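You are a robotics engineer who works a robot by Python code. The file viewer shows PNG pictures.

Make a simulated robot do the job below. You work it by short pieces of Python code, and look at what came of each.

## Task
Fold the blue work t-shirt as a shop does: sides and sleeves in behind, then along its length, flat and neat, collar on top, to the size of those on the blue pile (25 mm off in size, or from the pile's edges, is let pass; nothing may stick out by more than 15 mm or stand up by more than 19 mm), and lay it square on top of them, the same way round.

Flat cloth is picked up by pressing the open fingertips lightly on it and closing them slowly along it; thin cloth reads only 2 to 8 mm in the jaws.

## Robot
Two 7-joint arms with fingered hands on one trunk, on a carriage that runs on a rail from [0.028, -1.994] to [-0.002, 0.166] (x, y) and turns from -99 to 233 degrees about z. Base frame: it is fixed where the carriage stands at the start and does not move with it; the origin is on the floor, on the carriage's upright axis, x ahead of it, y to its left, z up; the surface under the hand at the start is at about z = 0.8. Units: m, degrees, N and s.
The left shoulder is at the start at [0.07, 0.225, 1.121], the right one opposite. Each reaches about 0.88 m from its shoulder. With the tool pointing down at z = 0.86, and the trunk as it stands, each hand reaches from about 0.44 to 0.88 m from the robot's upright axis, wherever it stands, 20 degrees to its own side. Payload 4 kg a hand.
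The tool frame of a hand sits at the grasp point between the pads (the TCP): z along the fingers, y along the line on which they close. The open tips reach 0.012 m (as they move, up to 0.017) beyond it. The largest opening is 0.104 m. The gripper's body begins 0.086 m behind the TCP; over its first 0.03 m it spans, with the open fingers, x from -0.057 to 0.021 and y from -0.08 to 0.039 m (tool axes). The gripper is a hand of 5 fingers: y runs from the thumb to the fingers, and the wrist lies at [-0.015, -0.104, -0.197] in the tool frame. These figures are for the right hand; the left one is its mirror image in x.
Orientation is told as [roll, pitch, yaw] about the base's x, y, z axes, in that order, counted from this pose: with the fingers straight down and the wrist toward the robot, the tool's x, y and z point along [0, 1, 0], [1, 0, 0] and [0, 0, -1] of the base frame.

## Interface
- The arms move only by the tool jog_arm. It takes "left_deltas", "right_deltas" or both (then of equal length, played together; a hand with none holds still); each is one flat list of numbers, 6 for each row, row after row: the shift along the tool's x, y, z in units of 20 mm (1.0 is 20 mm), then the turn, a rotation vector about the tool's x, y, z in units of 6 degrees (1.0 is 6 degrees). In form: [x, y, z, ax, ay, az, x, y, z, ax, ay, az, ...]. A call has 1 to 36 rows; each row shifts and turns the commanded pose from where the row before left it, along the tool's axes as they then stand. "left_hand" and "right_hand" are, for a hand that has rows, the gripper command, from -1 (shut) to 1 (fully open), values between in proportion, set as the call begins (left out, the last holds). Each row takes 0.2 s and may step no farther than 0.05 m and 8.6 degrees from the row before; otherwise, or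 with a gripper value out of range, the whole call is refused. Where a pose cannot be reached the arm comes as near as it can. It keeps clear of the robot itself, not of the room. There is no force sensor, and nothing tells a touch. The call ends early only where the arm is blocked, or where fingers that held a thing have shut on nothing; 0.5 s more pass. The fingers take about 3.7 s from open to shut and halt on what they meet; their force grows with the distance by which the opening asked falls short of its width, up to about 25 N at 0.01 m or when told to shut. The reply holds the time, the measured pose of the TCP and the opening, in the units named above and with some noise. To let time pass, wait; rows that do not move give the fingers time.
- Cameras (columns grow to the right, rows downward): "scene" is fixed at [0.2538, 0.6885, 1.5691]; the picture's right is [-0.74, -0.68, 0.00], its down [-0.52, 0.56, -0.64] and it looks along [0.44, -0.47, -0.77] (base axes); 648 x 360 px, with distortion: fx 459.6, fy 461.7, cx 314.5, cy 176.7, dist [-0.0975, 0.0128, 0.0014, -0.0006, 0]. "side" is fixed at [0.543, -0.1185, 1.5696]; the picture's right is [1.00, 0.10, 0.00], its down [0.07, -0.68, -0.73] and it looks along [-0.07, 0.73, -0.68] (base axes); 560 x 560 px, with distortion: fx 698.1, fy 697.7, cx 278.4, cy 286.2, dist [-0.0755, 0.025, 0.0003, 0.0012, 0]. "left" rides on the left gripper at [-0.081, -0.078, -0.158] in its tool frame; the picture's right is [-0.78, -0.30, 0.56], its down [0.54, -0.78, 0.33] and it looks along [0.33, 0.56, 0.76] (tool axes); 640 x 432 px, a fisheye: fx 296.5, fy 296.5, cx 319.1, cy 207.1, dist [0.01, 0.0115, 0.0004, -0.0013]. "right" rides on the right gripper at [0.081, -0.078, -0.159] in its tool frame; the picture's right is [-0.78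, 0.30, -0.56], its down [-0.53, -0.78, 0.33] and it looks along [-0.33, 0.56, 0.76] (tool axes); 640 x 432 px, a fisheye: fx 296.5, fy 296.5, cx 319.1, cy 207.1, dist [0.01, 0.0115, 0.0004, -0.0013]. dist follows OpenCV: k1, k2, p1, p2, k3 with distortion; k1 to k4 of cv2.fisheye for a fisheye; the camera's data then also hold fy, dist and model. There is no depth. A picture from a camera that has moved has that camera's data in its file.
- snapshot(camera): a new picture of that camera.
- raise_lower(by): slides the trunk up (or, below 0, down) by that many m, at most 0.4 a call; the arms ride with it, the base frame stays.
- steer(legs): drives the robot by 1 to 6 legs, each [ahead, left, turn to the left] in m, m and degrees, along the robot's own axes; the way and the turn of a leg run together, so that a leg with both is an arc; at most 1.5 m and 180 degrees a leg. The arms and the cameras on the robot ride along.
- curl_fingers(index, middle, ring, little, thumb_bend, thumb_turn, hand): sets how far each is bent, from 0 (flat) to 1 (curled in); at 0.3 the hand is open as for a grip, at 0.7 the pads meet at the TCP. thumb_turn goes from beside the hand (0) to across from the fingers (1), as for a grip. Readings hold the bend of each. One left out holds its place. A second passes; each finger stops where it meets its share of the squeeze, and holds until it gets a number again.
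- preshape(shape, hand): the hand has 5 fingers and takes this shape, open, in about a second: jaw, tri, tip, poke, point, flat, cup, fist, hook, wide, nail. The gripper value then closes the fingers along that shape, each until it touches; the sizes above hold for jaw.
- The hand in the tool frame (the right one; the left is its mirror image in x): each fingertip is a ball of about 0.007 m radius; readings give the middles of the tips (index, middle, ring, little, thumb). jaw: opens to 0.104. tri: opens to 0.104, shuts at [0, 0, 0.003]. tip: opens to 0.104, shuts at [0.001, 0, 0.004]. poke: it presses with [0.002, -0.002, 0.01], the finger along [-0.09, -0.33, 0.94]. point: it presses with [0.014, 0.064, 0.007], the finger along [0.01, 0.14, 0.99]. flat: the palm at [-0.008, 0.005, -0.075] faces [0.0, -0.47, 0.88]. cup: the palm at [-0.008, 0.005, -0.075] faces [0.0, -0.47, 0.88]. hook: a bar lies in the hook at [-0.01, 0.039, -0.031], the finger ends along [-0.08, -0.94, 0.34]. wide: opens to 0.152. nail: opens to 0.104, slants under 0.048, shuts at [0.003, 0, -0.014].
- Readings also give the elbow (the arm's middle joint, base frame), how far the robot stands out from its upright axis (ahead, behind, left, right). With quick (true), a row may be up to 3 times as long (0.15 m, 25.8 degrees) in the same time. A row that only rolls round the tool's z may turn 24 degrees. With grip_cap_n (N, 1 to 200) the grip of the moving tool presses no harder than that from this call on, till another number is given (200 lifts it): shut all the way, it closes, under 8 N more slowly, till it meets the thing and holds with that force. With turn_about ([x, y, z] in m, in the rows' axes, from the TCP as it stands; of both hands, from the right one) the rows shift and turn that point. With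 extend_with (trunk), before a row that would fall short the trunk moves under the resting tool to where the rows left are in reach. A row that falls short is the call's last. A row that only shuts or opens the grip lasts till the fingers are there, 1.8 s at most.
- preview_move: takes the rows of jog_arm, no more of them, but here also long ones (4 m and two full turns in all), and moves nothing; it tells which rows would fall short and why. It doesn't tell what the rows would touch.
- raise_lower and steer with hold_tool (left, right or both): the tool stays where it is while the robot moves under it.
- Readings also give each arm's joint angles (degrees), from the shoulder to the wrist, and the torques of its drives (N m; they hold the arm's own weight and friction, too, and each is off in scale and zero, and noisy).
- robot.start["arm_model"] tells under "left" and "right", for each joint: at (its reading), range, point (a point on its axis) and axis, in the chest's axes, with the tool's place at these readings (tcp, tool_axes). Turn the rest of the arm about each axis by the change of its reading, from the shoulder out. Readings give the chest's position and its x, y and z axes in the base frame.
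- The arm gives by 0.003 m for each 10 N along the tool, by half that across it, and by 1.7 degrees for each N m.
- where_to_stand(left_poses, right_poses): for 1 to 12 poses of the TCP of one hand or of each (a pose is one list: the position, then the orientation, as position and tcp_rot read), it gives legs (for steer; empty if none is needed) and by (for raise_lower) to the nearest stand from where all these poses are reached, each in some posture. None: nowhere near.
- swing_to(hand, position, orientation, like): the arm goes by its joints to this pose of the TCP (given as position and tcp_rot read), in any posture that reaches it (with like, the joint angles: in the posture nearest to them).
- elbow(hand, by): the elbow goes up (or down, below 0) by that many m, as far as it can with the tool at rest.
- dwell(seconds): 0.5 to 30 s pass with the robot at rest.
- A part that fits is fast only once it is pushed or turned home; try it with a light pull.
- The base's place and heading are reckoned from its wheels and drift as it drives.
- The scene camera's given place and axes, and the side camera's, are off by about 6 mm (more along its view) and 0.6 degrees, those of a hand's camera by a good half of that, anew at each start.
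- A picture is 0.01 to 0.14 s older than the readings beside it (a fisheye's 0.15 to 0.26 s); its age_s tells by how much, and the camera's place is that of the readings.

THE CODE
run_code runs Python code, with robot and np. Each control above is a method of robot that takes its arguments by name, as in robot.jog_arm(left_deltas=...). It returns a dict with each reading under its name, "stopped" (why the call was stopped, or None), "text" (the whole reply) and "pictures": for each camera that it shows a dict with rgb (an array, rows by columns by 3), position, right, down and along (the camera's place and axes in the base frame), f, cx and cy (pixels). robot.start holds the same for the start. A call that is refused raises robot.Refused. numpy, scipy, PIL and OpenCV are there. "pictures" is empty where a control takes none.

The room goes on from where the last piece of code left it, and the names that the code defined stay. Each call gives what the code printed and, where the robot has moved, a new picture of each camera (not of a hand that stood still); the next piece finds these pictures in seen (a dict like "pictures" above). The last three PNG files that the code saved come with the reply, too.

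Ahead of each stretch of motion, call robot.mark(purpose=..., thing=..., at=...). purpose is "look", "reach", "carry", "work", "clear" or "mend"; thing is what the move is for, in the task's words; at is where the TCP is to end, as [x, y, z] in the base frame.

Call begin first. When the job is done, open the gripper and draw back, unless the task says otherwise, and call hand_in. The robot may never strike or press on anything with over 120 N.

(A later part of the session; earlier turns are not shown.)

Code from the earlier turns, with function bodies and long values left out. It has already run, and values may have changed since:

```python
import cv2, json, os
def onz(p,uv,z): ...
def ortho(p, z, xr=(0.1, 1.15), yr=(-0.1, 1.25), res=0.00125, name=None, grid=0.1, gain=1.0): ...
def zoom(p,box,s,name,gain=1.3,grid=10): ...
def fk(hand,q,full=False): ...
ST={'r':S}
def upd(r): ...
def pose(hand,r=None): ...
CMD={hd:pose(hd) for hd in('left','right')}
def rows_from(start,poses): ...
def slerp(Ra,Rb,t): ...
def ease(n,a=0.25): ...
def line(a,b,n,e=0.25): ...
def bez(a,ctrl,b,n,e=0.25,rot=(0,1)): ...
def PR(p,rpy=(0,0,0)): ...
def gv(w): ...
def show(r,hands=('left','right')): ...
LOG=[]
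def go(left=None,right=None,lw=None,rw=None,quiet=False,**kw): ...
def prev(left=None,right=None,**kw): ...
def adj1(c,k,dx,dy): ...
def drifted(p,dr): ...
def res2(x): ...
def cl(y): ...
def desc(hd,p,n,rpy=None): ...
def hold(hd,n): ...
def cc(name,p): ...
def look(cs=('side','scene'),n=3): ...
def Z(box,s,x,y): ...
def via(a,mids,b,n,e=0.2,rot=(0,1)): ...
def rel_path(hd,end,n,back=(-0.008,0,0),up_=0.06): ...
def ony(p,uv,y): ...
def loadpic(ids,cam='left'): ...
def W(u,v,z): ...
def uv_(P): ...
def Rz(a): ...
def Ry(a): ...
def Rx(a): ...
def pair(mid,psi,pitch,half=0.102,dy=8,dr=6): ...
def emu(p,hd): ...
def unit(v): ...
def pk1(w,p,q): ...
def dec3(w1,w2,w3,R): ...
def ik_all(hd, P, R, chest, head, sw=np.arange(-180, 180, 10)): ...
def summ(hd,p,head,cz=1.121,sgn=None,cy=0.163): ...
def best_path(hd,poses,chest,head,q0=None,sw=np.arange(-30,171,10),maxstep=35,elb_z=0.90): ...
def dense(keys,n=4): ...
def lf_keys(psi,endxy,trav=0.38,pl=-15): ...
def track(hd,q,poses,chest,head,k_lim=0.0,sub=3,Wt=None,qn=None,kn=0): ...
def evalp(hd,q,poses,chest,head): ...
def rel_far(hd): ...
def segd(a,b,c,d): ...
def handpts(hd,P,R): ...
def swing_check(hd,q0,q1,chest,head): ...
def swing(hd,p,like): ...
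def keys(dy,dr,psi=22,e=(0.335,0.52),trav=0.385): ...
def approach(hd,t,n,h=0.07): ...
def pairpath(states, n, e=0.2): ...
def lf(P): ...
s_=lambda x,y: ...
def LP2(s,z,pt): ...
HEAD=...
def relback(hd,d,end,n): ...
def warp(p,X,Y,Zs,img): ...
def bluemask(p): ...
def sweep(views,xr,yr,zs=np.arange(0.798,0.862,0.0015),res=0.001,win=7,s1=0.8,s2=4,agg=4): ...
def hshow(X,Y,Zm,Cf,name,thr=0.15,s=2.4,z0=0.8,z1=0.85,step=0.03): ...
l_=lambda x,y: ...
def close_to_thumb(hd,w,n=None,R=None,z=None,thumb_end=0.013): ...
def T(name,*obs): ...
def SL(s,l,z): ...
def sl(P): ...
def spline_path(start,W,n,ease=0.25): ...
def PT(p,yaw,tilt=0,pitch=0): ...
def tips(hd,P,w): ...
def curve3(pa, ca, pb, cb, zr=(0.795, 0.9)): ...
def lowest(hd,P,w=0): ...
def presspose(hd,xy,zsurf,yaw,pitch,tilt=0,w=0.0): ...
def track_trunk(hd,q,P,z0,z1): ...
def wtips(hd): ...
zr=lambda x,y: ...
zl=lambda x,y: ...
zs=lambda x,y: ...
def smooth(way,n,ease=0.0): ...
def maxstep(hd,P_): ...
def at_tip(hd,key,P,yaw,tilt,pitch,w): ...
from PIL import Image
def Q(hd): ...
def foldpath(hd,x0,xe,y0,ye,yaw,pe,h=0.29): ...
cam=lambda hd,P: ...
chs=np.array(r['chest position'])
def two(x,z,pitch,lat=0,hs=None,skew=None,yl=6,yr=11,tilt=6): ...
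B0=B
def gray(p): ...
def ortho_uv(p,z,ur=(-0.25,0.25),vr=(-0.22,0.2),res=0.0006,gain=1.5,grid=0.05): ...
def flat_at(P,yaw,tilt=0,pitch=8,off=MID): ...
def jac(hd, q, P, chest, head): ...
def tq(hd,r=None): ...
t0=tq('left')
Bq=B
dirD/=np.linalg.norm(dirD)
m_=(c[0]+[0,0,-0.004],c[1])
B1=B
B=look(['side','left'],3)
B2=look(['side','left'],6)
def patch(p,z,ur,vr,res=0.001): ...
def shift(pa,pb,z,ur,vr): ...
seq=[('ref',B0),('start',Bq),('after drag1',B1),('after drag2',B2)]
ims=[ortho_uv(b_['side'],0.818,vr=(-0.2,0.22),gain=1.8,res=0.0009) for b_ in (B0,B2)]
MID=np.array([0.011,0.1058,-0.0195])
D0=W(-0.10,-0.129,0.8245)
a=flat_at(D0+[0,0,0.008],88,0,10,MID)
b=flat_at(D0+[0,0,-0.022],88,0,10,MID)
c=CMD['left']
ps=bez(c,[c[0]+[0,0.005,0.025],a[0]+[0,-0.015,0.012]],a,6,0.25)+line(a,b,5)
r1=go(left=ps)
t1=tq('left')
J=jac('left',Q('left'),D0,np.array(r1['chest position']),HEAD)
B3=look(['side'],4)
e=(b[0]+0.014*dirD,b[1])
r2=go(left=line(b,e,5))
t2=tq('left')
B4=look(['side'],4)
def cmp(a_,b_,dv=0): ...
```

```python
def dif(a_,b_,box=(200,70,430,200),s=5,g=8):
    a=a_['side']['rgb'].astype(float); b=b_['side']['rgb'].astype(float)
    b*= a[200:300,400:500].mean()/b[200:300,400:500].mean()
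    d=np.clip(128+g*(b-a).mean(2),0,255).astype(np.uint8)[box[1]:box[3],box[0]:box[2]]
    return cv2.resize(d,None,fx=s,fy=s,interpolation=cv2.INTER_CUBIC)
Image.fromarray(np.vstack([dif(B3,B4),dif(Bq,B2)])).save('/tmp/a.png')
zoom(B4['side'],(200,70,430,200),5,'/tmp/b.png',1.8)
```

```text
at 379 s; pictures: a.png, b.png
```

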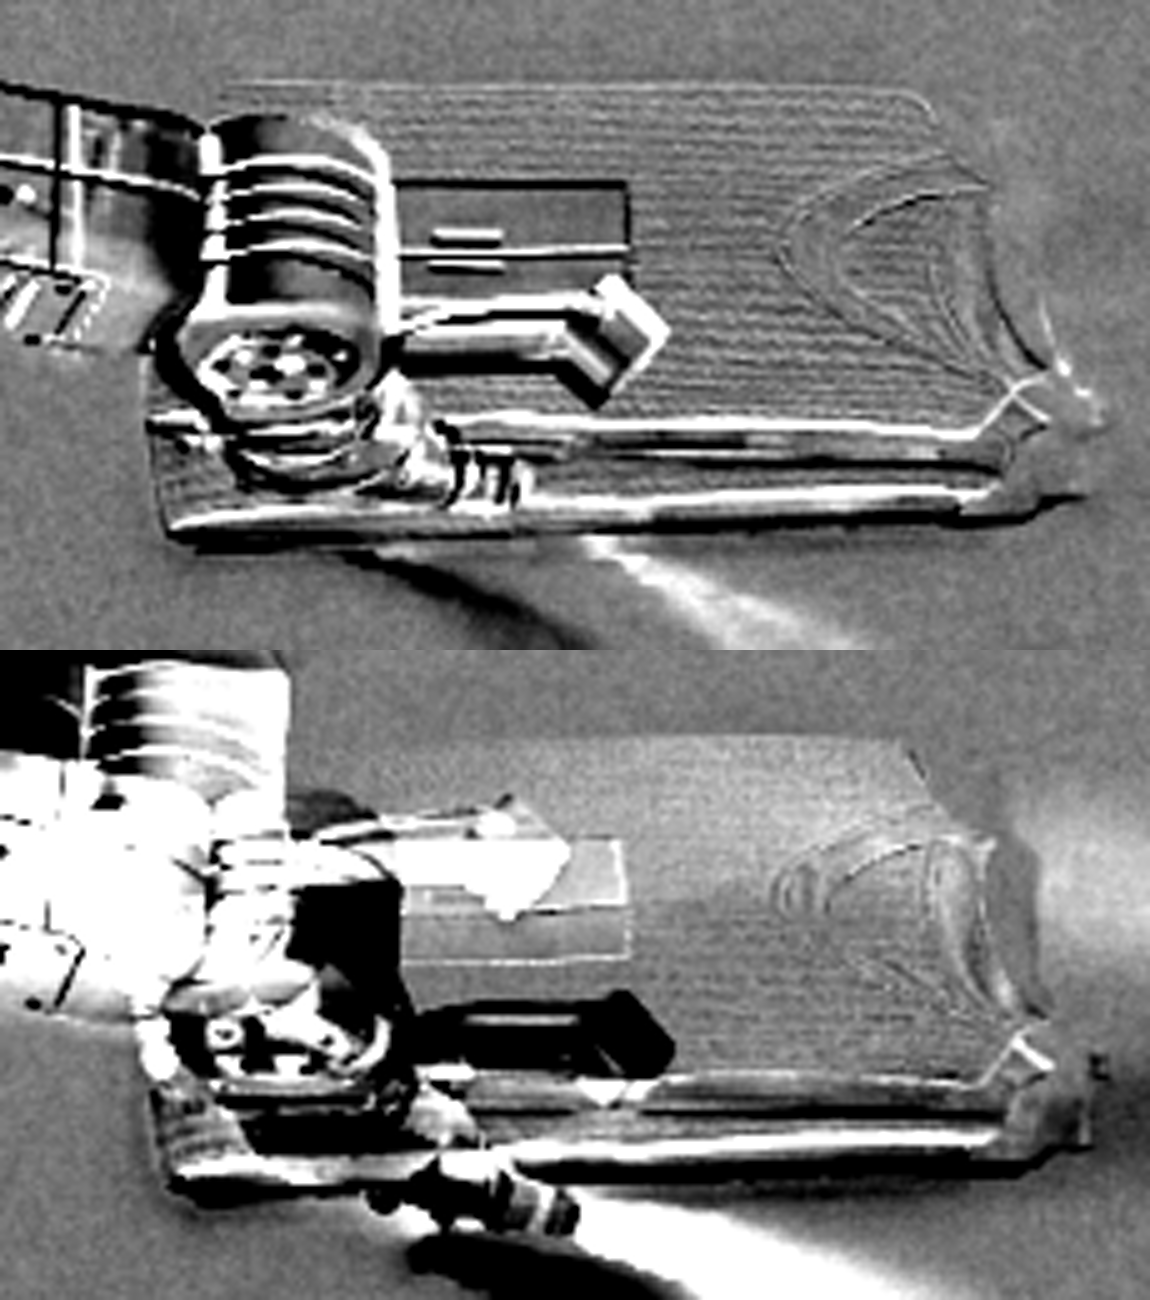

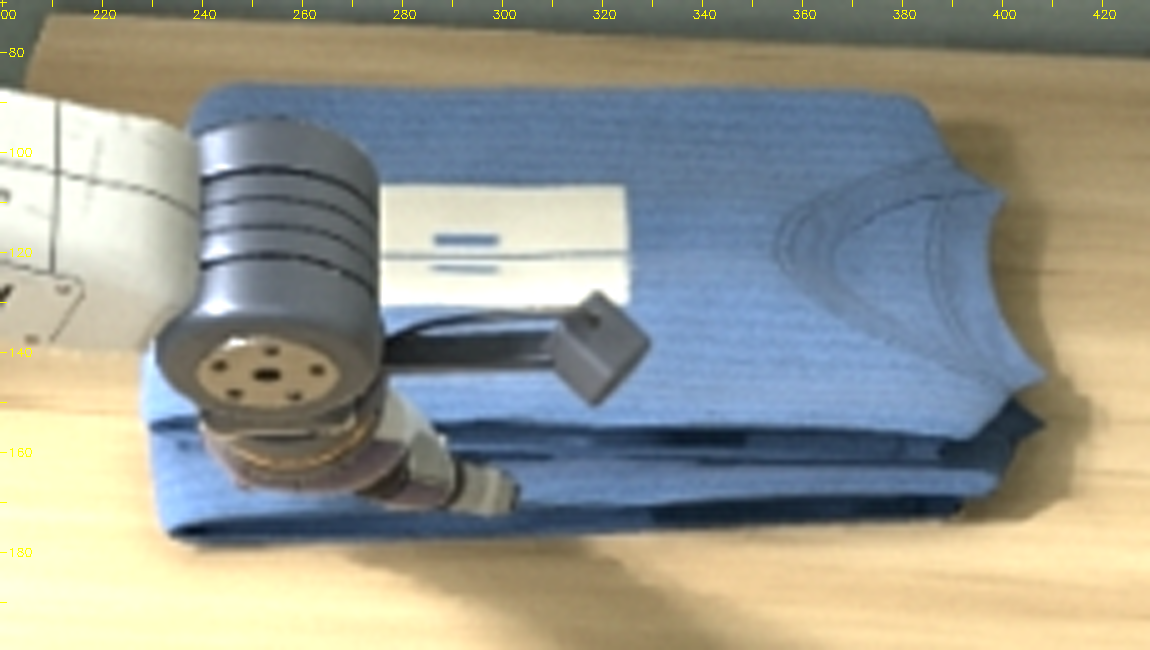

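```python
def edge(b_,cols,rows,ch='g'):
    im=b_['side']['rgb'].astype(float)
    g=im[...,0]-im[...,2] if ch=='rb' else im.mean(2)
    pr=g[rows[0]:rows[1],cols[0]:cols[1]].mean(1)
    lo,hi=pr[0],pr[-1]
    return rows[0]+np.sum((hi-pr)/(hi-lo))
for nm,b_ in (('Bq',Bq),('B1',B1),('B2',B2),('B3',B3),('B4',B4)):
    print(nm,[round(edge(b_,*a),2) for a in (((310,322),(103,111)),((340,375),(84,93),'rb'),((355,385),(151,158)),((345,385),(171,179),'rb'),((236,246),(175,183),'rb'))])
print(onz(B4['side'],(316,107),0.836),onz(B4['side'],(316,108),0.836),onz(B4['side'],(360,173),0.8),onz(B4['side'],(360,174),0.8))
```

```text
Bq [np.float64(107.57), np.float64(87.51), np.float64(155.11), np.float64(173.7), np.float64(177.57)]
B1 [np.float64(107.88), np.float64(87.82), np.float64(155.0), np.float64(174.43), np.float64(178.77)]
B2 [np.float64(108.01), np.float64(87.81), np.float64(155.4), np.float64(174.96), np.float64(179.17)]
B3 [np.float64(106.79), np.float64(87.03), np.float64(154.51), np.float64(174.26), np.float64(178.3)]
B4 [np.float64(107.3), np.float64(87.74), np.float64(155.46), np.float64(175.04), np.float64(179.1)]
[[0.49193567 1.22354674 0.836     ]] [[0.49220543 1.21922555 0.836     ]] [[0.5908987  1.03756732 0.8       ]] [[0.59095343 1.03409202 0.8       ]]
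at 379 s; pictures: none, as the robot has not moved
```

```python
c=CMD['left']
e=(c[0]+0.025*dirD+[0,0,-0.006],c[1])
ps=line(c,e,4); 
for i in range(len(ps)): ps[i][0][2]=min(ps[i][0][2],c[0][2]-0.004)
robot.mark(purpose='carry',thing='blue pile',at=[float(x) for x in e[0]])
w0=wtips('left')
r2=go(left=ps); t2=tq('left'); print(wtips('left')-w0,uv_(wtips('left')),r2['left_fingertips'])
print(t2,np.linalg.lstsq(J,t2-t0,rcond=None)[0])
B5=look(['side'],4)
Image.fromarray(np.hstack([ortho_uv(b_['side'],0.80,ur=(-0.25,0.25),vr=(-0.26,0.0),gain=1.8,res=0.0009) for b_ in (B4,B5)])).save('/tmp/b.png')
```

```text
t 379.9 stopped None base [-0.0008, 0.1622, 12.4] chest [-0.0042, 0.1607, 1.1997]
  left [0.4235 0.8792 0.8096] [-0.3, 5.6, 87.5] err mm [ 1.  10.2 13.9] w 0.0961 elbow [0.117, 0.715, 1.128] q [66.1, 61.4, -86.3, 61.8, 54.4, -64.8, 89.0]
[[-5.90e-03 -2.38e-02 -1.20e-03]
 [-4.60e-03 -2.34e-02 -1.10e-03]
 [-3.60e-03 -2.13e-02 -3.00e-04]
 [-4.80e-03 -2.20e-02  2.00e-04]
 [-4.90e-03 -2.25e-02  1.00e-04]] [[-0.09331641 -0.17015433]
 [-0.10910175 -0.1502628 ]
 [-0.13473844 -0.1561288 ]
 [-0.16208542 -0.1704254 ]
 [-0.07372631 -0.21347094]] [[-0.0114, 0.0959, -0.0239], [0.0091, 0.1109, -0.0249], [0.0323, 0.0984, -0.0252], [0.0548, 0.0762, -0.0365], [-0.0418, 0.0568, -0.0471]]
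[ 1.8  -0.82 -0.45  4.15  4.7  -0.72  0.3 ] [ -2.4779282   -8.97659478 -20.02982459]
at 380 s; pictures: scene, left, side, b.png
```

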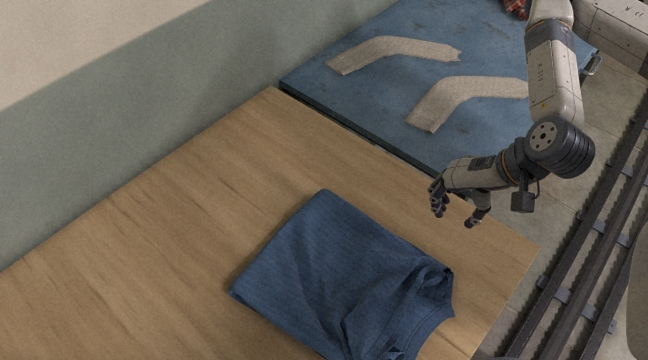

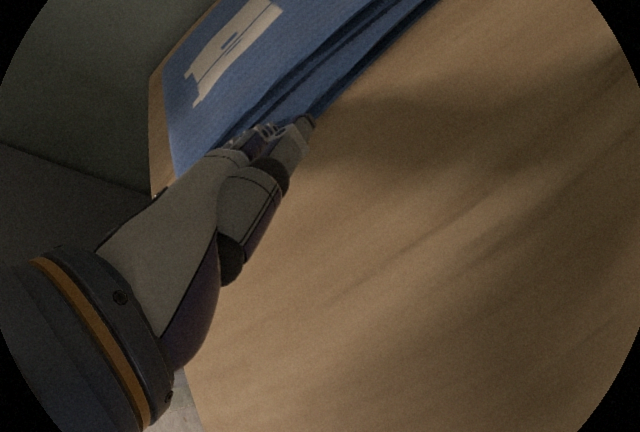

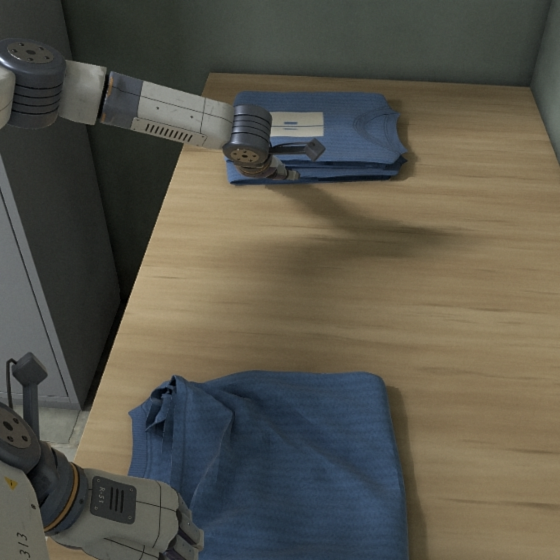

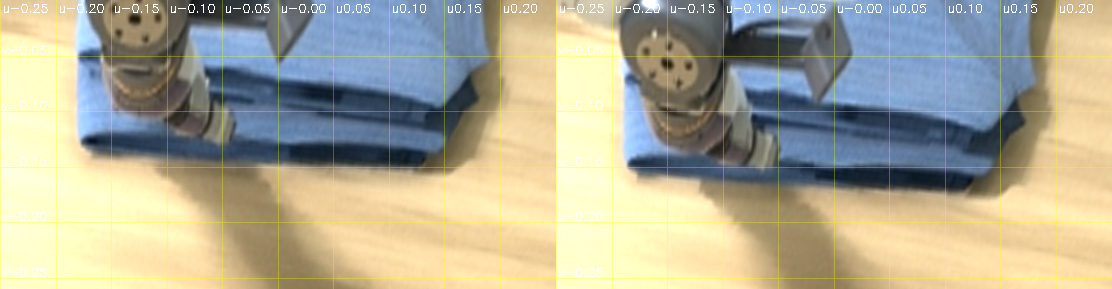

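```python
c=CMD['left']
tipc=c[0]+c[1]@MID
print(tipc)
e=flat_at(tipc+0.20*dirD+[0,0,0.001],82,0,10,MID)
ps=line(c,e,14,0.5)
print(maxstep('left',ps),evalp('left',Q('left'),ps,chs,HEAD)[:2])
robot.mark(purpose='carry',thing='blue pile',at=[float(x) for x in e[0]])
w0=wtips('left')
r2=go(left=ps); t2=tq('left'); print(wtips('left'),r2['left_fingertips'])
B6=look(['side','left'],3)
ortho(B6['side'],0.818,(0.15,0.8),(0.4,1.25),0.001,'/tmp/b.png',0.05,1.5);
```

```text
[0.41530652 0.97689248 0.7965    ]
(np.float64(0.023628930337961613), np.float64(0.6990679094540613)) (np.float64(35.535252047879425), np.float64(4.511902167938607e-13))
t 383.2 stopped None base [-0.0008, 0.1621, 12.4] chest [-0.004, 0.1616, 1.1986]
  left [0.3728 0.6836 0.8103] [-0.3, 5.3, 82.2] err mm [ 2.9 10.5 13.6] w 0.0 elbow [0.076, 0.727, 1.133] q [62.7, 68.4, -89.2, 106.2, 43.0, -82.7, 118.1]
[[0.3972 0.7789 0.8253]
 [0.3767 0.7944 0.8239]
 [0.3548 0.7857 0.8248]
 [0.3291 0.7695 0.8393]
 [0.4222 0.7383 0.8522]] [[-0.0114, 0.0959, -0.0239], [0.0111, 0.1086, -0.0238], [0.0316, 0.0969, -0.0237], [0.0548, 0.0762, -0.0365], [-0.0418, 0.0568, -0.0471]]
at 383 s; pictures: scene, left, side, b.png
```

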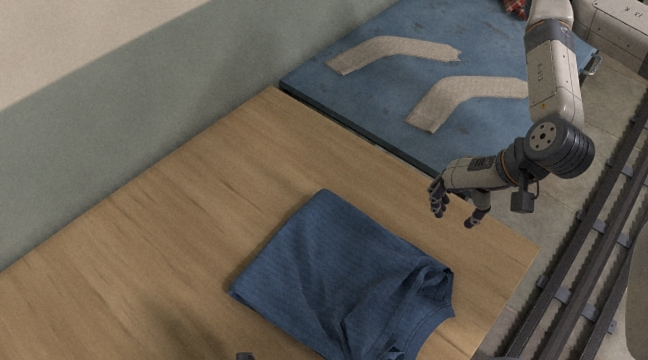

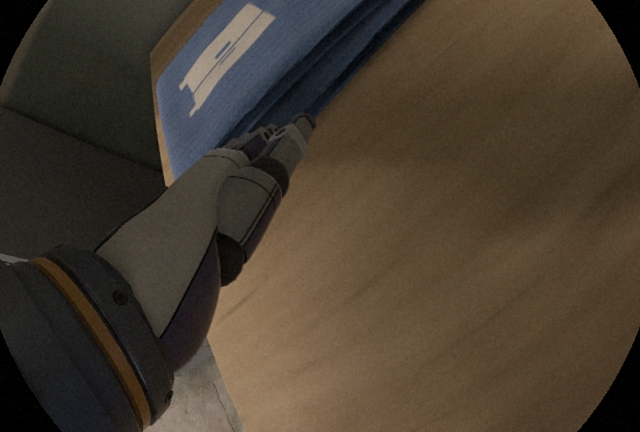

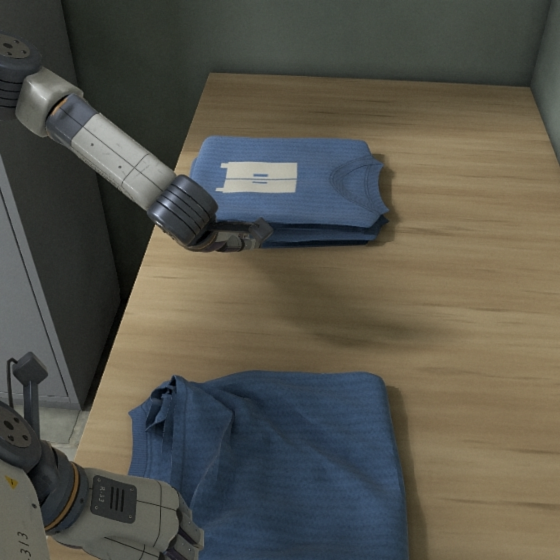

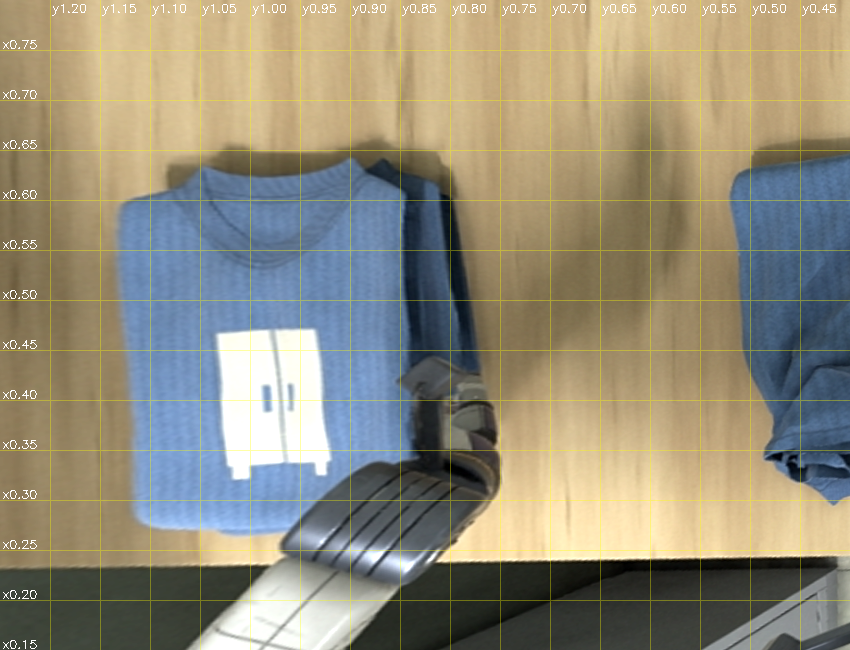

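```python
qL0=np.array([75,60,-100,130,45,-85,110.]); qR0=Q('right')
def pair(c,head,u,z,pitch,hs=0.098,yo=(0,5),tilt=6):
    e=np.array([np.cos(np.radians(head)),np.sin(np.radians(head)),0]); l=np.array([-e[1],e[0],0]); p=np.r_[c[:2],z]+u*e
    return PT(p+hs*l,head+yo[0],-tilt,pitch),PT(p-hs*l,head+yo[1],tilt,pitch)
def chain(ways,n=4):
    L=[];R=[]
    for a,b in zip(ways,ways[1:]):
        L+=line(a[0],b[0],n,0);R+=line(a[1],b[1],n,0)
    return L,R
for c,ph in (((0.40,0.675),9),((0.40,0.68),14),((0.37,0.675),9),((0.37,0.68),14)):
  for hd_ in (22,28,34,40):
    for cz in (1.2,1.12):
        g=(0.36,0.345)
        ways=[pair(g,5.5,0,0.82,3),pair(g,5.5,0.1,0.98,0),pair(g,5.5,0.12,1.11,-10),pair(c,ph,-0.16,1.11,-10),pair(c,ph,-0.08,1.03,-5),pair(c,ph,0.02,0.93,0),pair(c,ph,0.077,0.855,10)]
        L,R=chain(ways)
        ch=np.r_[chs[:2],cz]
        a=evalp('left',qL0,[ways[0][0]]*3+L,ch,hd_); b=evalp('right',qR0,[ways[0][1]]*3+R,ch,hd_)
        print(c,ph,hd_,cz,'L',round(a[0]),round(a[1],3),a[2][3:,3].max().round(),a[2][-1,3].round(),'R',round(b[0]),round(b[1],3),b[2][3:,3].max().round(),b[2][-1,3].round())
```

```text
(0.4, 0.675) 9 22 1.2 L 40 0.0 127.0 59.0 R 0 0.037 133.0 35.0
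(0.4, 0.675) 9 22 1.12 L 40 0.0 131.0 64.0 R 0 0.021 138.0 42.0
(0.4, 0.675) 9 28 1.2 L 40 0.0 123.0 51.0 R 2 0.0 137.0 48.0
(0.4, 0.675) 9 28 1.12 L 44 0.0 126.0 56.0 R 4 0.0 142.0 54.0
(0.4, 0.675) 9 34 1.2 L 39 0.0 119.0 39.0 R 8 0.0 141.0 58.0
(0.4, 0.675) 9 34 1.12 L 46 0.0 121.0 46.0 R 9 0.022 144.0 63.0
(0.4, 0.675) 9 40 1.2 L 34 0.0 114.0 19.0 R 9 0.014 144.0 67.0
(0.4, 0.675) 9 40 1.12 L 40 0.0 116.0 32.0 R 6 0.06 144.0 71.0
(0.4, 0.68) 14 22 1.2 L 40 0.0 129.0 61.0 R 0 0.064 133.0 26.0
(0.4, 0.68) 14 22 1.12 L 40 0.0 131.0 66.0 R 0 0.012 138.0 34.0
(0.4, 0.68) 14 28 1.2 L 40 0.0 125.0 53.0 R 6 0.0 137.0 41.0
(0.4, 0.68) 14 28 1.12 L 44 0.0 126.0 58.0 R 8 0.0 142.0 48.0
(0.4, 0.68) 14 34 1.2 L 39 0.0 121.0 43.0 R 12 0.0 141.0 53.0
(0.4, 0.68) 14 34 1.12 L 46 0.0 121.0 49.0 R 11 0.022 144.0 58.0
(0.4, 0.68) 14 40 1.2 L 39 0.0 116.0 27.0 R 11 0.014 144.0 63.0
(0.4, 0.68) 14 40 1.12 L 43 0.0 116.0 37.0 R 8 0.06 144.0 67.0
(0.37, 0.675) 9 22 1.2 L 37 0.0 129.0 66.0 R 0 0.071 133.0 43.0
(0.37, 0.675) 9 22 1.12 L 38 0.0 131.0 71.0 R 0 0.051 138.0 49.0
(0.37, 0.675) 9 28 1.2 L 40 0.0 125.0 59.0 R 0 0.014 137.0 54.0
(0.37, 0.675) 9 28 1.12 L 42 0.0 126.0 64.0 R 0 0.0 142.0 59.0
(0.37, 0.675) 9 34 1.2 L 39 0.0 121.0 51.0 R 4 0.0 141.0 63.0
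(0.37, 0.675) 9 34 1.12 L 45 0.0 121.0 56.0 R 6 0.022 144.0 68.0
(0.37, 0.675) 9 40 1.2 L 39 0.0 116.0 39.0 R 7 0.014 144.0 71.0
(0.37, 0.675) 9 40 1.12 L 44 0.0 116.0 46.0 R 6 0.06 144.0 75.0
(0.37, 0.68) 14 22 1.2 L 35 0.0 131.0 68.0 R 0 0.031 133.0 35.0
(0.37, 0.68) 14 22 1.12 L 38 0.0 131.0 73.0 R 0 0.007 138.0 43.0
(0.37, 0.68) 14 28 1.2 L 40 0.0 127.0 61.0 R 3 0.0 137.0 48.0
(0.37, 0.68) 14 28 1.12 L 42 0.0 126.0 66.0 R 5 0.0 142.0 54.0
(0.37, 0.68) 14 34 1.2 L 39 0.0 123.0 53.0 R 8 0.0 141.0 58.0
(0.37, 0.68) 14 34 1.12 L 45 0.0 121.0 59.0 R 10 0.022 144.0 63.0
(0.37, 0.68) 14 40 1.2 L 39 0.0 119.0 42.0 R 10 0.014 144.0 67.0
(0.37, 0.68) 14 40 1.12 L 44 0.0 116.0 49.0 R 7 0.06 144.0 71.0
at 383 s; pictures: none, as the robot has not moved
```

```python
print(T('near shoulder top',('side',(370,226))) if False else '')
p=B6['side']
for nm,uv,z in (('top far shoulder',(366,141),0.836),('top far fold',(206,137),0.836),('top near shoulder',(370,227),0.836),('collar far',(383,161),0.836),('collar near',(389,211),0.836),('bot near shoulder base',(367,246),0.80),('bot near edge base',(275,247),0.80),('print',(259,178),0.836)):
    print(nm,onz(p,uv,z).round(3))
c=CMD['left']; tipc=c[0]+c[1]@MID; print(tipc,wtips('left')[1])
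for yaw,pit in ((82,10),(87,10),(87,15),(85,13)):
    e=flat_at(tipc+[-0.035,-0.262,0.001],yaw,0,pit,MID)
    e2=flat_at(wtips('left')[1]+[-0.035,-0.262,0.0],yaw,0,pit-4.5,MID)
    m,er,qs,E=evalp('left',Q('left'),line(pose('left'),e2,12),chs,HEAD)
    print(yaw,pit,round(m,1),round(er,4),qs[-1].round(),E[-1].round(2),cam('left',e2).round(3),(e2[0]+e2[1]@[0.015,-0.104,-0.197]).round(3))
print(cam('right',CMD['right']).round(3))
zoom(p,(170,120,410,260),5,'/tmp/b.png',1.6)
```

```text
top far shoulder [[0.599 1.098 0.836]]
top far fold [[0.282 1.078 0.836]]
top near shoulder [[0.608 0.823 0.836]]
collar far [[0.632 1.029 0.836]]
collar near [[0.641 0.871 0.836]]
bot near shoulder base [[0.606 0.816 0.8  ]]
bot near edge base [[0.45  0.796 0.8  ]]
print [[0.404 0.947 0.836]]
[0.37398193 0.78120835 0.7975    ] [0.3767 0.7944 0.8239]
82 10 0.0 0.0002 [  58.   39.  -91.  124.   43. -115.  152.] [0.2  0.64 1.05] [0.409 0.352 0.979] [0.311 0.343 1.021]
87 10 0.0 0.0037 [  58.   38.  -90.  121.   46. -115.  156.] [0.21 0.64 1.05] [0.425 0.358 0.979] [0.328 0.341 1.021]
87 15 3.3 0.0 [  59.   41.  -88.  123.   50. -112.  154.] [0.2  0.65 1.06] [0.425 0.372 0.994] [0.329 0.359 1.037]
85 13 2.0 0.0 [  59.   40.  -89.  123.   47. -113.  154.] [0.2  0.65 1.06] [0.419 0.364 0.988] [0.322 0.352 1.03 ]
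[0.302 0.244 1.094]
at 383 s; pictures: b.png
```

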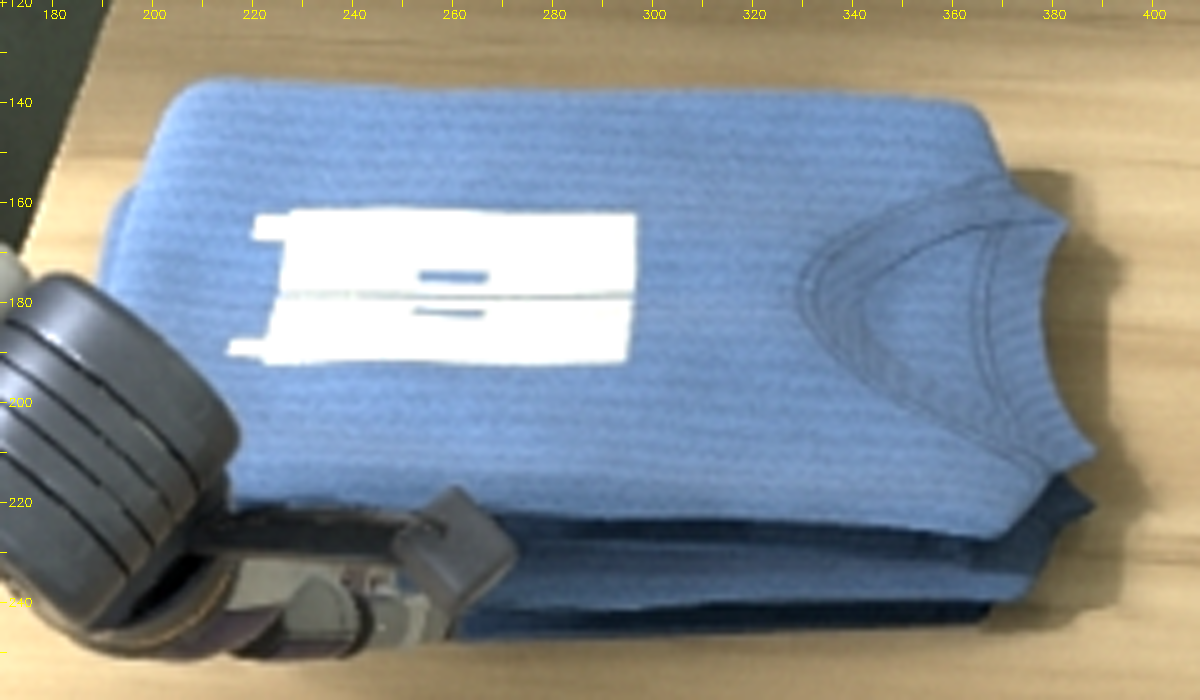

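```python
c=CMD['left']; tipc=c[0]+c[1]@MID
e=flat_at(tipc+[-0.048,-0.236,0.001],80.5,0,13,MID)
ps=line(c,e,15,0.5)
e2=flat_at(wtips('left')[1]+[-0.048,-0.236,0.0],80.5,0,8.5,MID)
print(maxstep('left',ps),evalp('left',Q('left'),line(pose('left'),e2,12),chs,HEAD)[:2])
robot.mark(purpose='carry',thing='blue pile',at=[float(x) for x in e[0]])
r2=go(left=ps); print(wtips('left'),r2['left_fingertips'])
B7=look(['side','scene','left'],3)
ortho(B7['side'],0.818,(0.15,0.8),(0.3,1.0),0.001,'/tmp/b.png',0.05,1.5);
```

```text
(np.float64(0.026185755071967725), np.float64(0.36404037613848184)) (np.float64(5.228358186434804), np.float64(6.167348674957443e-14))
t 386.7 stopped None base [-0.0008, 0.1621, 12.4] chest [-0.0039, 0.1627, 1.1993]
  left [0.322  0.4468 0.8136] [-0.3, 7.9, 80.6] err mm [ 2.9  9.4 10.3] w 0.0 elbow [0.175, 0.669, 1.066] q [58.1, 45.9, -91.9, 127.2, 42.8, -109.6, 149.9]
[[0.3492 0.5419 0.8242]
 [0.3302 0.5601 0.8234]
 [0.3058 0.5515 0.8245]
 [0.2809 0.5352 0.839 ]
 [0.3732 0.5019 0.8527]] [[-0.0114, 0.0959, -0.0239], [0.0103, 0.1107, -0.0253], [0.033, 0.0982, -0.0248], [0.0548, 0.0762, -0.0365], [-0.0418, 0.0568, -0.0471]]
at 387 s; pictures: scene, left, side, b.png
```

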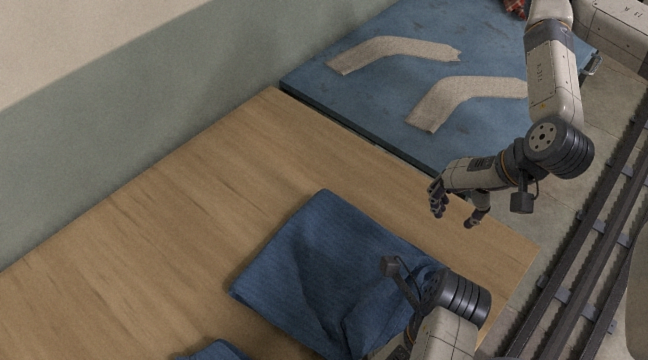

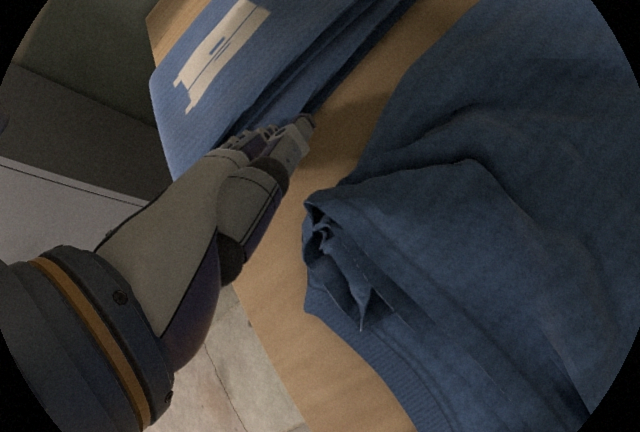

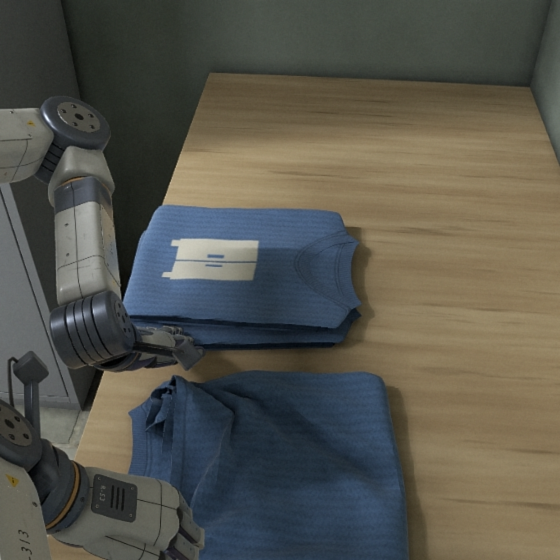

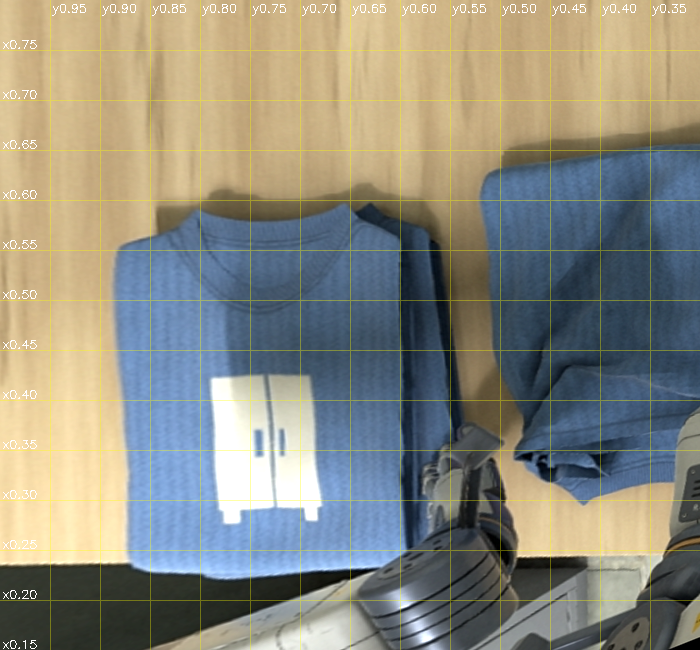

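```python
c=CMD['left']
u1=(c[0]+[0.003,0.012,0.028],c[1]); e=PT((0.345,0.56,0.91),60,0,5)
ps=line(c,u1,3,0)+bez(u1,[u1[0]+[0,0.01,0.05]],e,6,0.2)
print(maxstep('left',ps),prev(ps,None)[:60])
robot.mark(purpose='clear',thing='blue pile',at=[float(x) for x in e[0]])
go(left=ps)
upd(robot.preshape(shape='jaw',hand='left')); print(ST['r']['left_grip_width'],ST['r']['left_fingertips'])
B=look(['side','scene','left'],3)
ortho(B['side'],0.836,(0.15,0.7),(0.45,0.95),0.0006,'/tmp/b.png',0.05,1.5);
```

```text
(np.float64(0.028421457412764504), np.float64(4.334452894903855)) every row is in reach
t 389.1 stopped None base [-0.0008, 0.1621, 12.4] chest [-0.0025, 0.1628, 1.1991]
  left [0.3445 0.5613 0.9107] [-0.1, 5.2, 59.9] err mm [-0.5  1.3  0.7] w 0.0 elbow [0.074, 0.731, 1.155] q [70.2, 70.0, -85.9, 133.3, 45.5, -95.8, 111.3]
0.1 [[-0.0055, 0.0594, 0.0029], [0.0107, 0.0631, 0.0036], [0.0283, 0.0624, 0.0], [0.0449, 0.0579, -0.0203], [-0.011, -0.0521, 0.0037]]
at 390 s; pictures: scene, left, side, b.png
```

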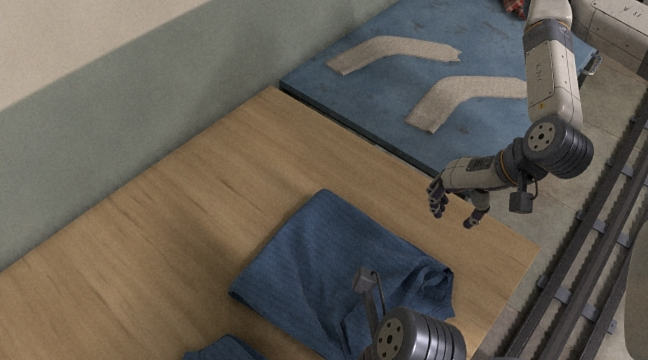

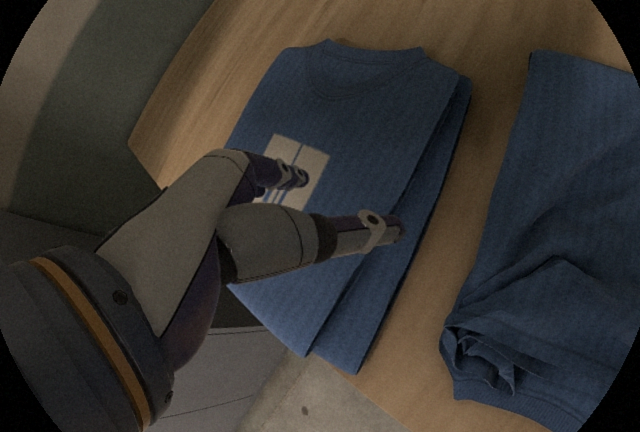

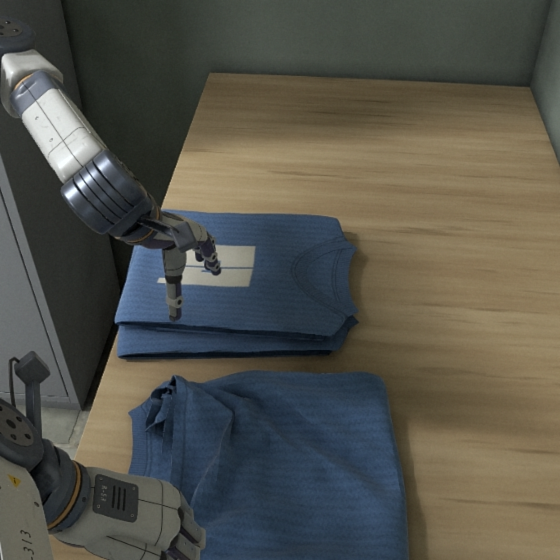

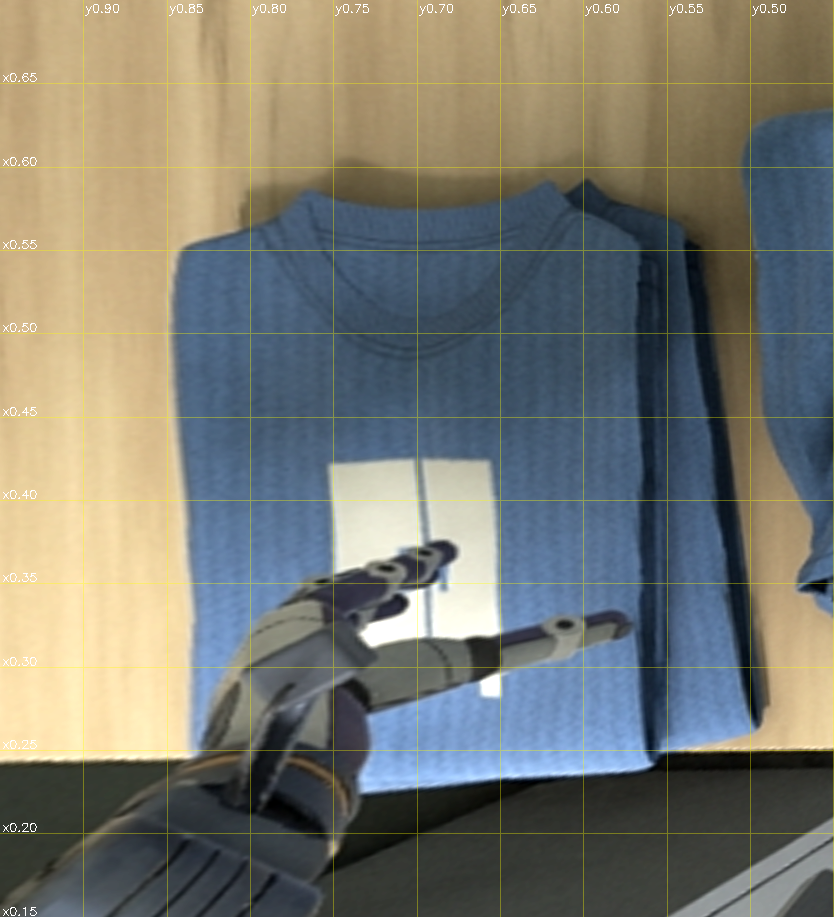

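```python
zoom(B['left'],(220,20,500,400),3,'/tmp/a.png',2.5)
zoom(B['side'],(100,190,400,400),4,'/tmp/b.png',1.6)
```

```text
at 390 s; pictures: a.png, b.png
```

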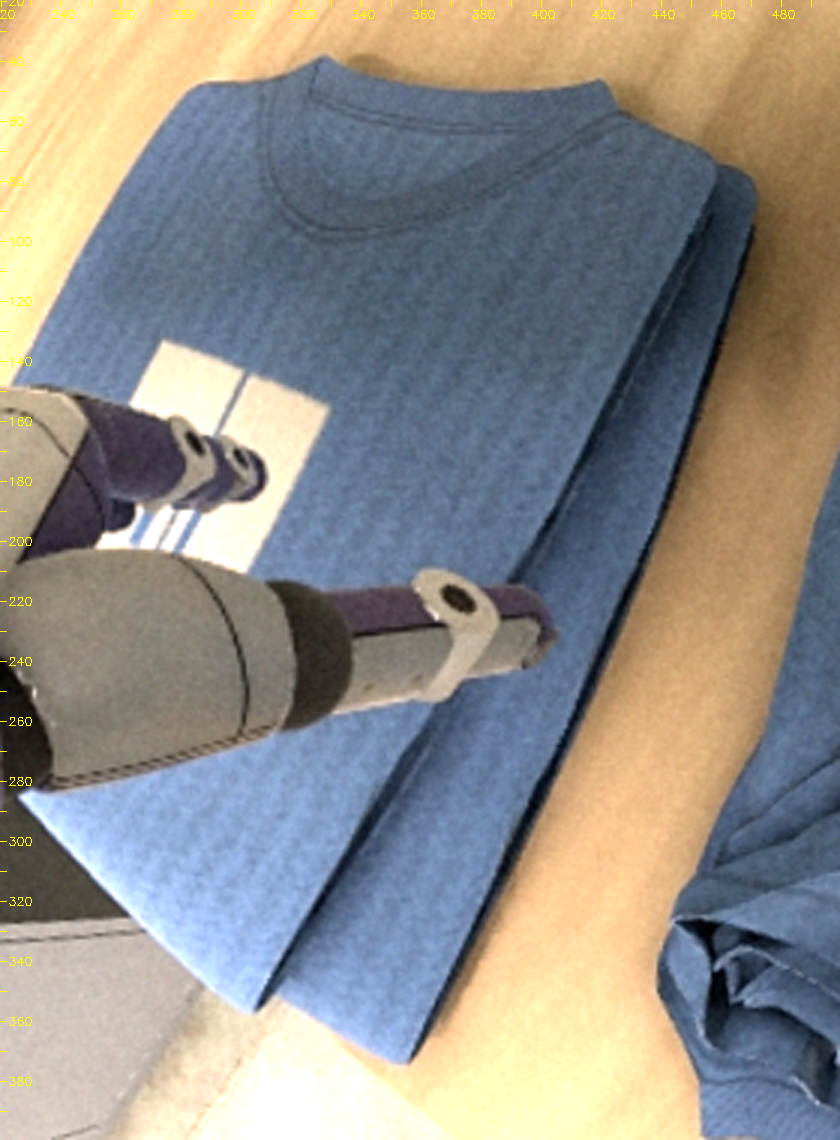

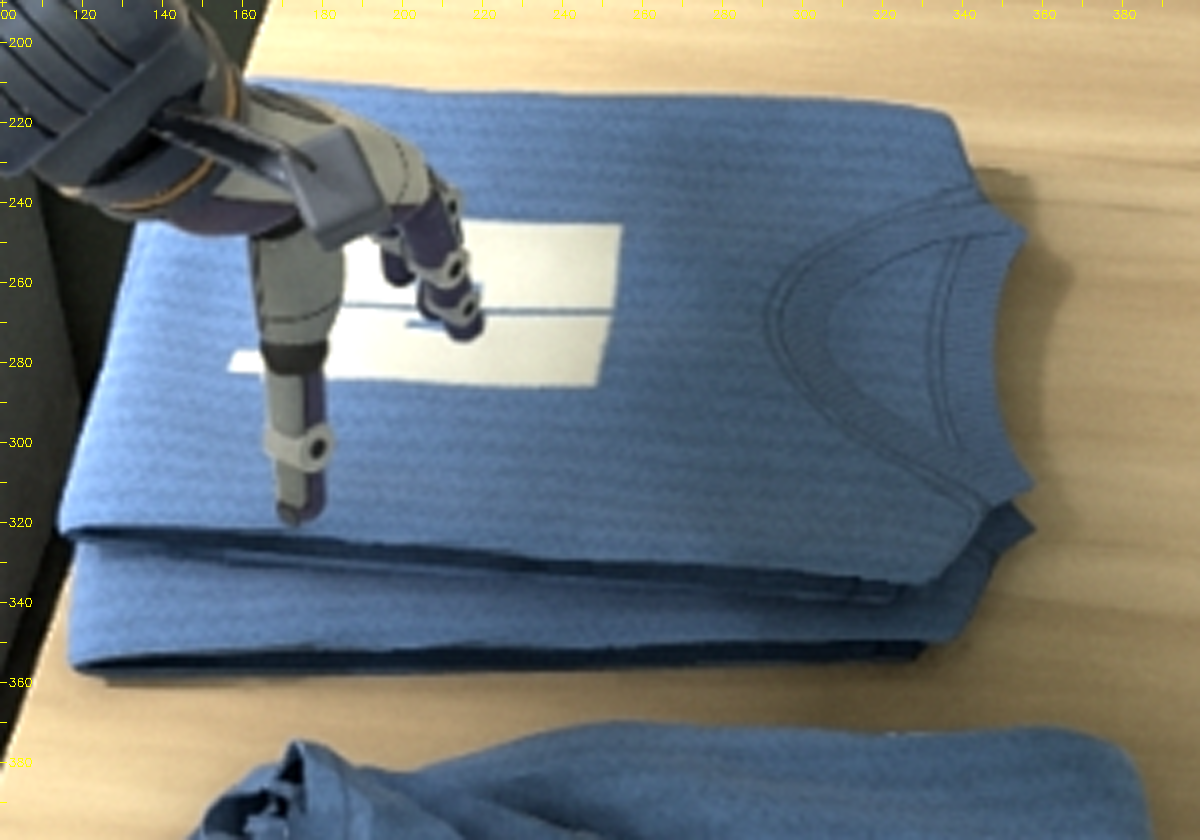

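```python
T('top N',('side',(114,321)),('left',(303.5,357)))
T('bot N0',('side',(117,355)),('left',(355,374)))
T('top near sh',('side',(332,335)),('left',(458,72)))
T('bot near sh',('side',(338,349)),('left',(469,78)))
T('top far sh',('side',(337,219)),('left',(283,49)))
T('collar far',('side',(356,248.5)),('left',(327,38.5)))
T('collar near',('side',(357.5,311)),('left',(419,46)))
T('print far',('side',(255,246)),('left',(273,133)))
T('print near',('side',(249,286)),('left',(329,155)))
T('packet corner',('side',(174,375)),('left',(443,326)))
print(onz(B['side'],(165,209),0.836),onz(B['side'],(250,213),0.836))
zoom(B0['side'],(220,75,420,190),6,'/tmp/b.png',1.6)
```

```text
top N (array([0.23462284, 0.57118481, 0.82611025]), [0.0004, 0.0004])
bot N0 (array([0.24884844, 0.52348508, 0.80618533]), [0.0007, 0.0007])
top near sh (array([0.55710915, 0.57749729, 0.82888225]), [0.0023, 0.0023])
bot near sh (array([0.56785762, 0.57178988, 0.80721579]), [0.0031, 0.0031])
top far sh (array([0.55135027, 0.85800681, 0.82489379]), [0.0029, 0.0029])
collar far (array([0.58709528, 0.79461308, 0.81327168]), [0.0023, 0.0023])
collar near (array([0.59308732, 0.64441842, 0.8145816 ]), [0.0019, 0.0019])
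print far (array([0.41947739, 0.77048232, 0.82327639]), [0.002, 0.002])
print near (array([0.4228048 , 0.67292192, 0.8214577 ]), [0.0007, 0.0007])
packet corner (array([0.34178087, 0.48204994, 0.8230046 ]), [0.0023, 0.0023])
[[0.25357544 0.83537775 0.836     ]] [[0.40212311 0.83949226 0.836     ]]
at 390 s; pictures: b.png
```

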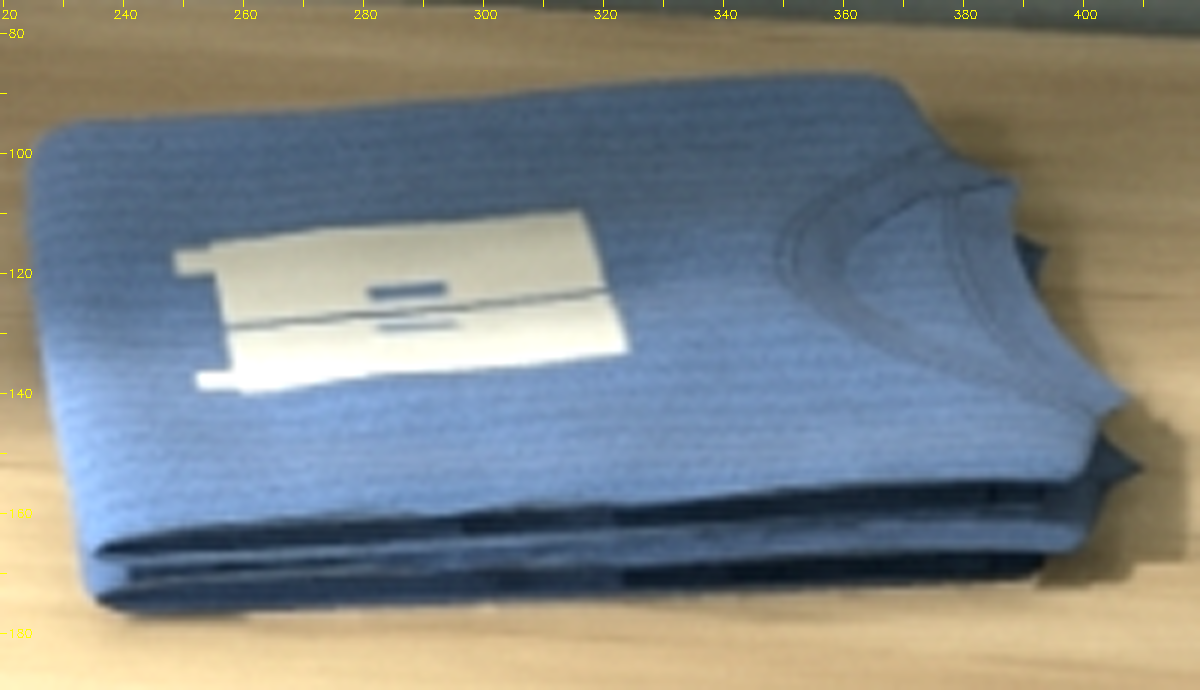

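```python
w=0.104
a=at_tip('left','thumb',(0.302,0.875,0.814),15,-5,0,w)
e=at_tip('left','thumb',(0.270,0.800,0.814),15,-5,0,w)
print(tips('left',a,w),tips('left',e,w))
c=CMD['left']
ps=bez(c,[c[0]+[0.0,0.15,0.02],a[0]+[0.005,0.03,0.10]],a,14,0.4,rot=(0,0.7))+line(a,e,8,0.4)
print(maxstep('left',ps),prev(ps,None)[:60],evalp('left',Q('left'),ps,chs,HEAD)[:2])
for p_ in ps[6:15]: print(tips('left',p_,w)['thumb'])
```

```text
{'idx': array([0.4195, 0.9002, 0.8135]), 'mid': array([0.4151, 0.9165, 0.8121]), 'ring': array([0.4116, 0.9335, 0.8146]), 'lit': array([0.4084, 0.9493, 0.8262]), 'thumb': array([0.302, 0.875, 0.814])} {'idx': array([0.3875, 0.8252, 0.8135]), 'mid': array([0.3831, 0.8415, 0.8121]), 'ring': array([0.3796, 0.8585, 0.8146]), 'lit': array([0.3764, 0.8743, 0.8262]), 'thumb': array([0.27 , 0.8  , 0.814])}
(np.float64(0.04012478176781895), np.float64(6.697316055557922)) every row is in reach (np.float64(20.932792137245855), np.float64(1.1555823191620697e-10))
[0.2983 0.7246 0.9133]
[0.298  0.7706 0.9065]
[0.2987 0.8155 0.8954]
[0.3011 0.8489 0.8796]
[0.3025 0.8701 0.8589]
[0.3028 0.8776 0.8377]
[0.3024 0.8769 0.8222]
[0.302 0.875 0.814]
[0.3004 0.8712 0.814 ]
at 390 s; pictures: scene, side
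```

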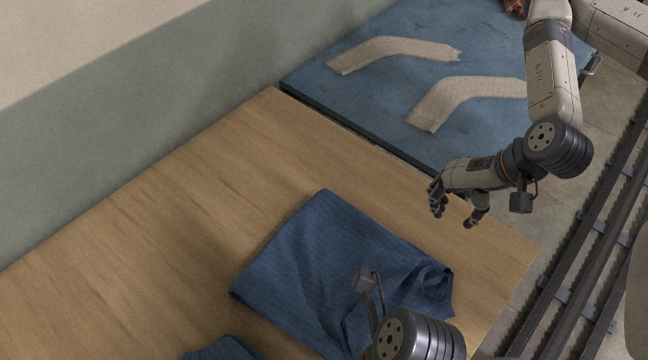

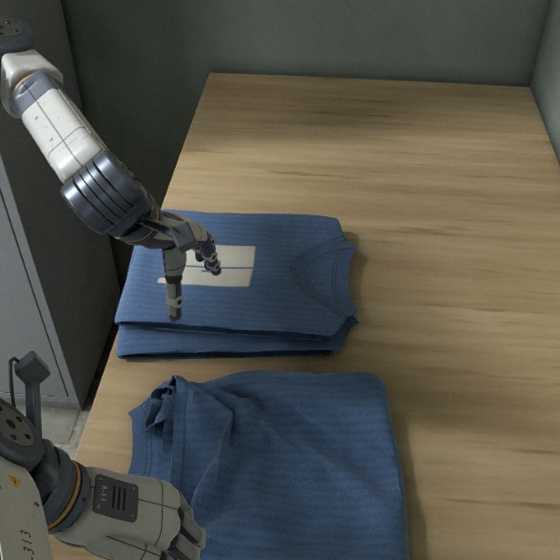

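```python
robot.mark(purpose='mend',thing='blue pile',at=[float(x) for x in e[0]])
go(left=ps,lw=0.104); print(wtips('left'))
B=look(['side','scene','left'],3)
ortho(B['side'],0.83,(0.15,0.7),(0.45,0.95),0.0006,'/tmp/b.png',0.05,1.5);
```

```text
t 394.9 stopped None base [-0.0008, 0.1621, 12.4] chest [-0.0028, 0.1631, 1.1998]
  left [0.3288 0.8176 0.8174] [-5.1, 0.0, 14.9] err mm [-0.1  1.6  0.4] w 0.1 elbow [-0.035, 0.734, 1.186] q [60.3, 89.1, -93.3, 87.1, 103.0, -20.4, -7.8]
[[0.3877 0.8273 0.815 ]
 [0.3831 0.8436 0.8122]
 [0.3801 0.8608 0.8154]
 [0.3728 0.8749 0.8322]
 [0.2725 0.8021 0.816 ]]
at 395 s; pictures: scene, left, side, b.png
```

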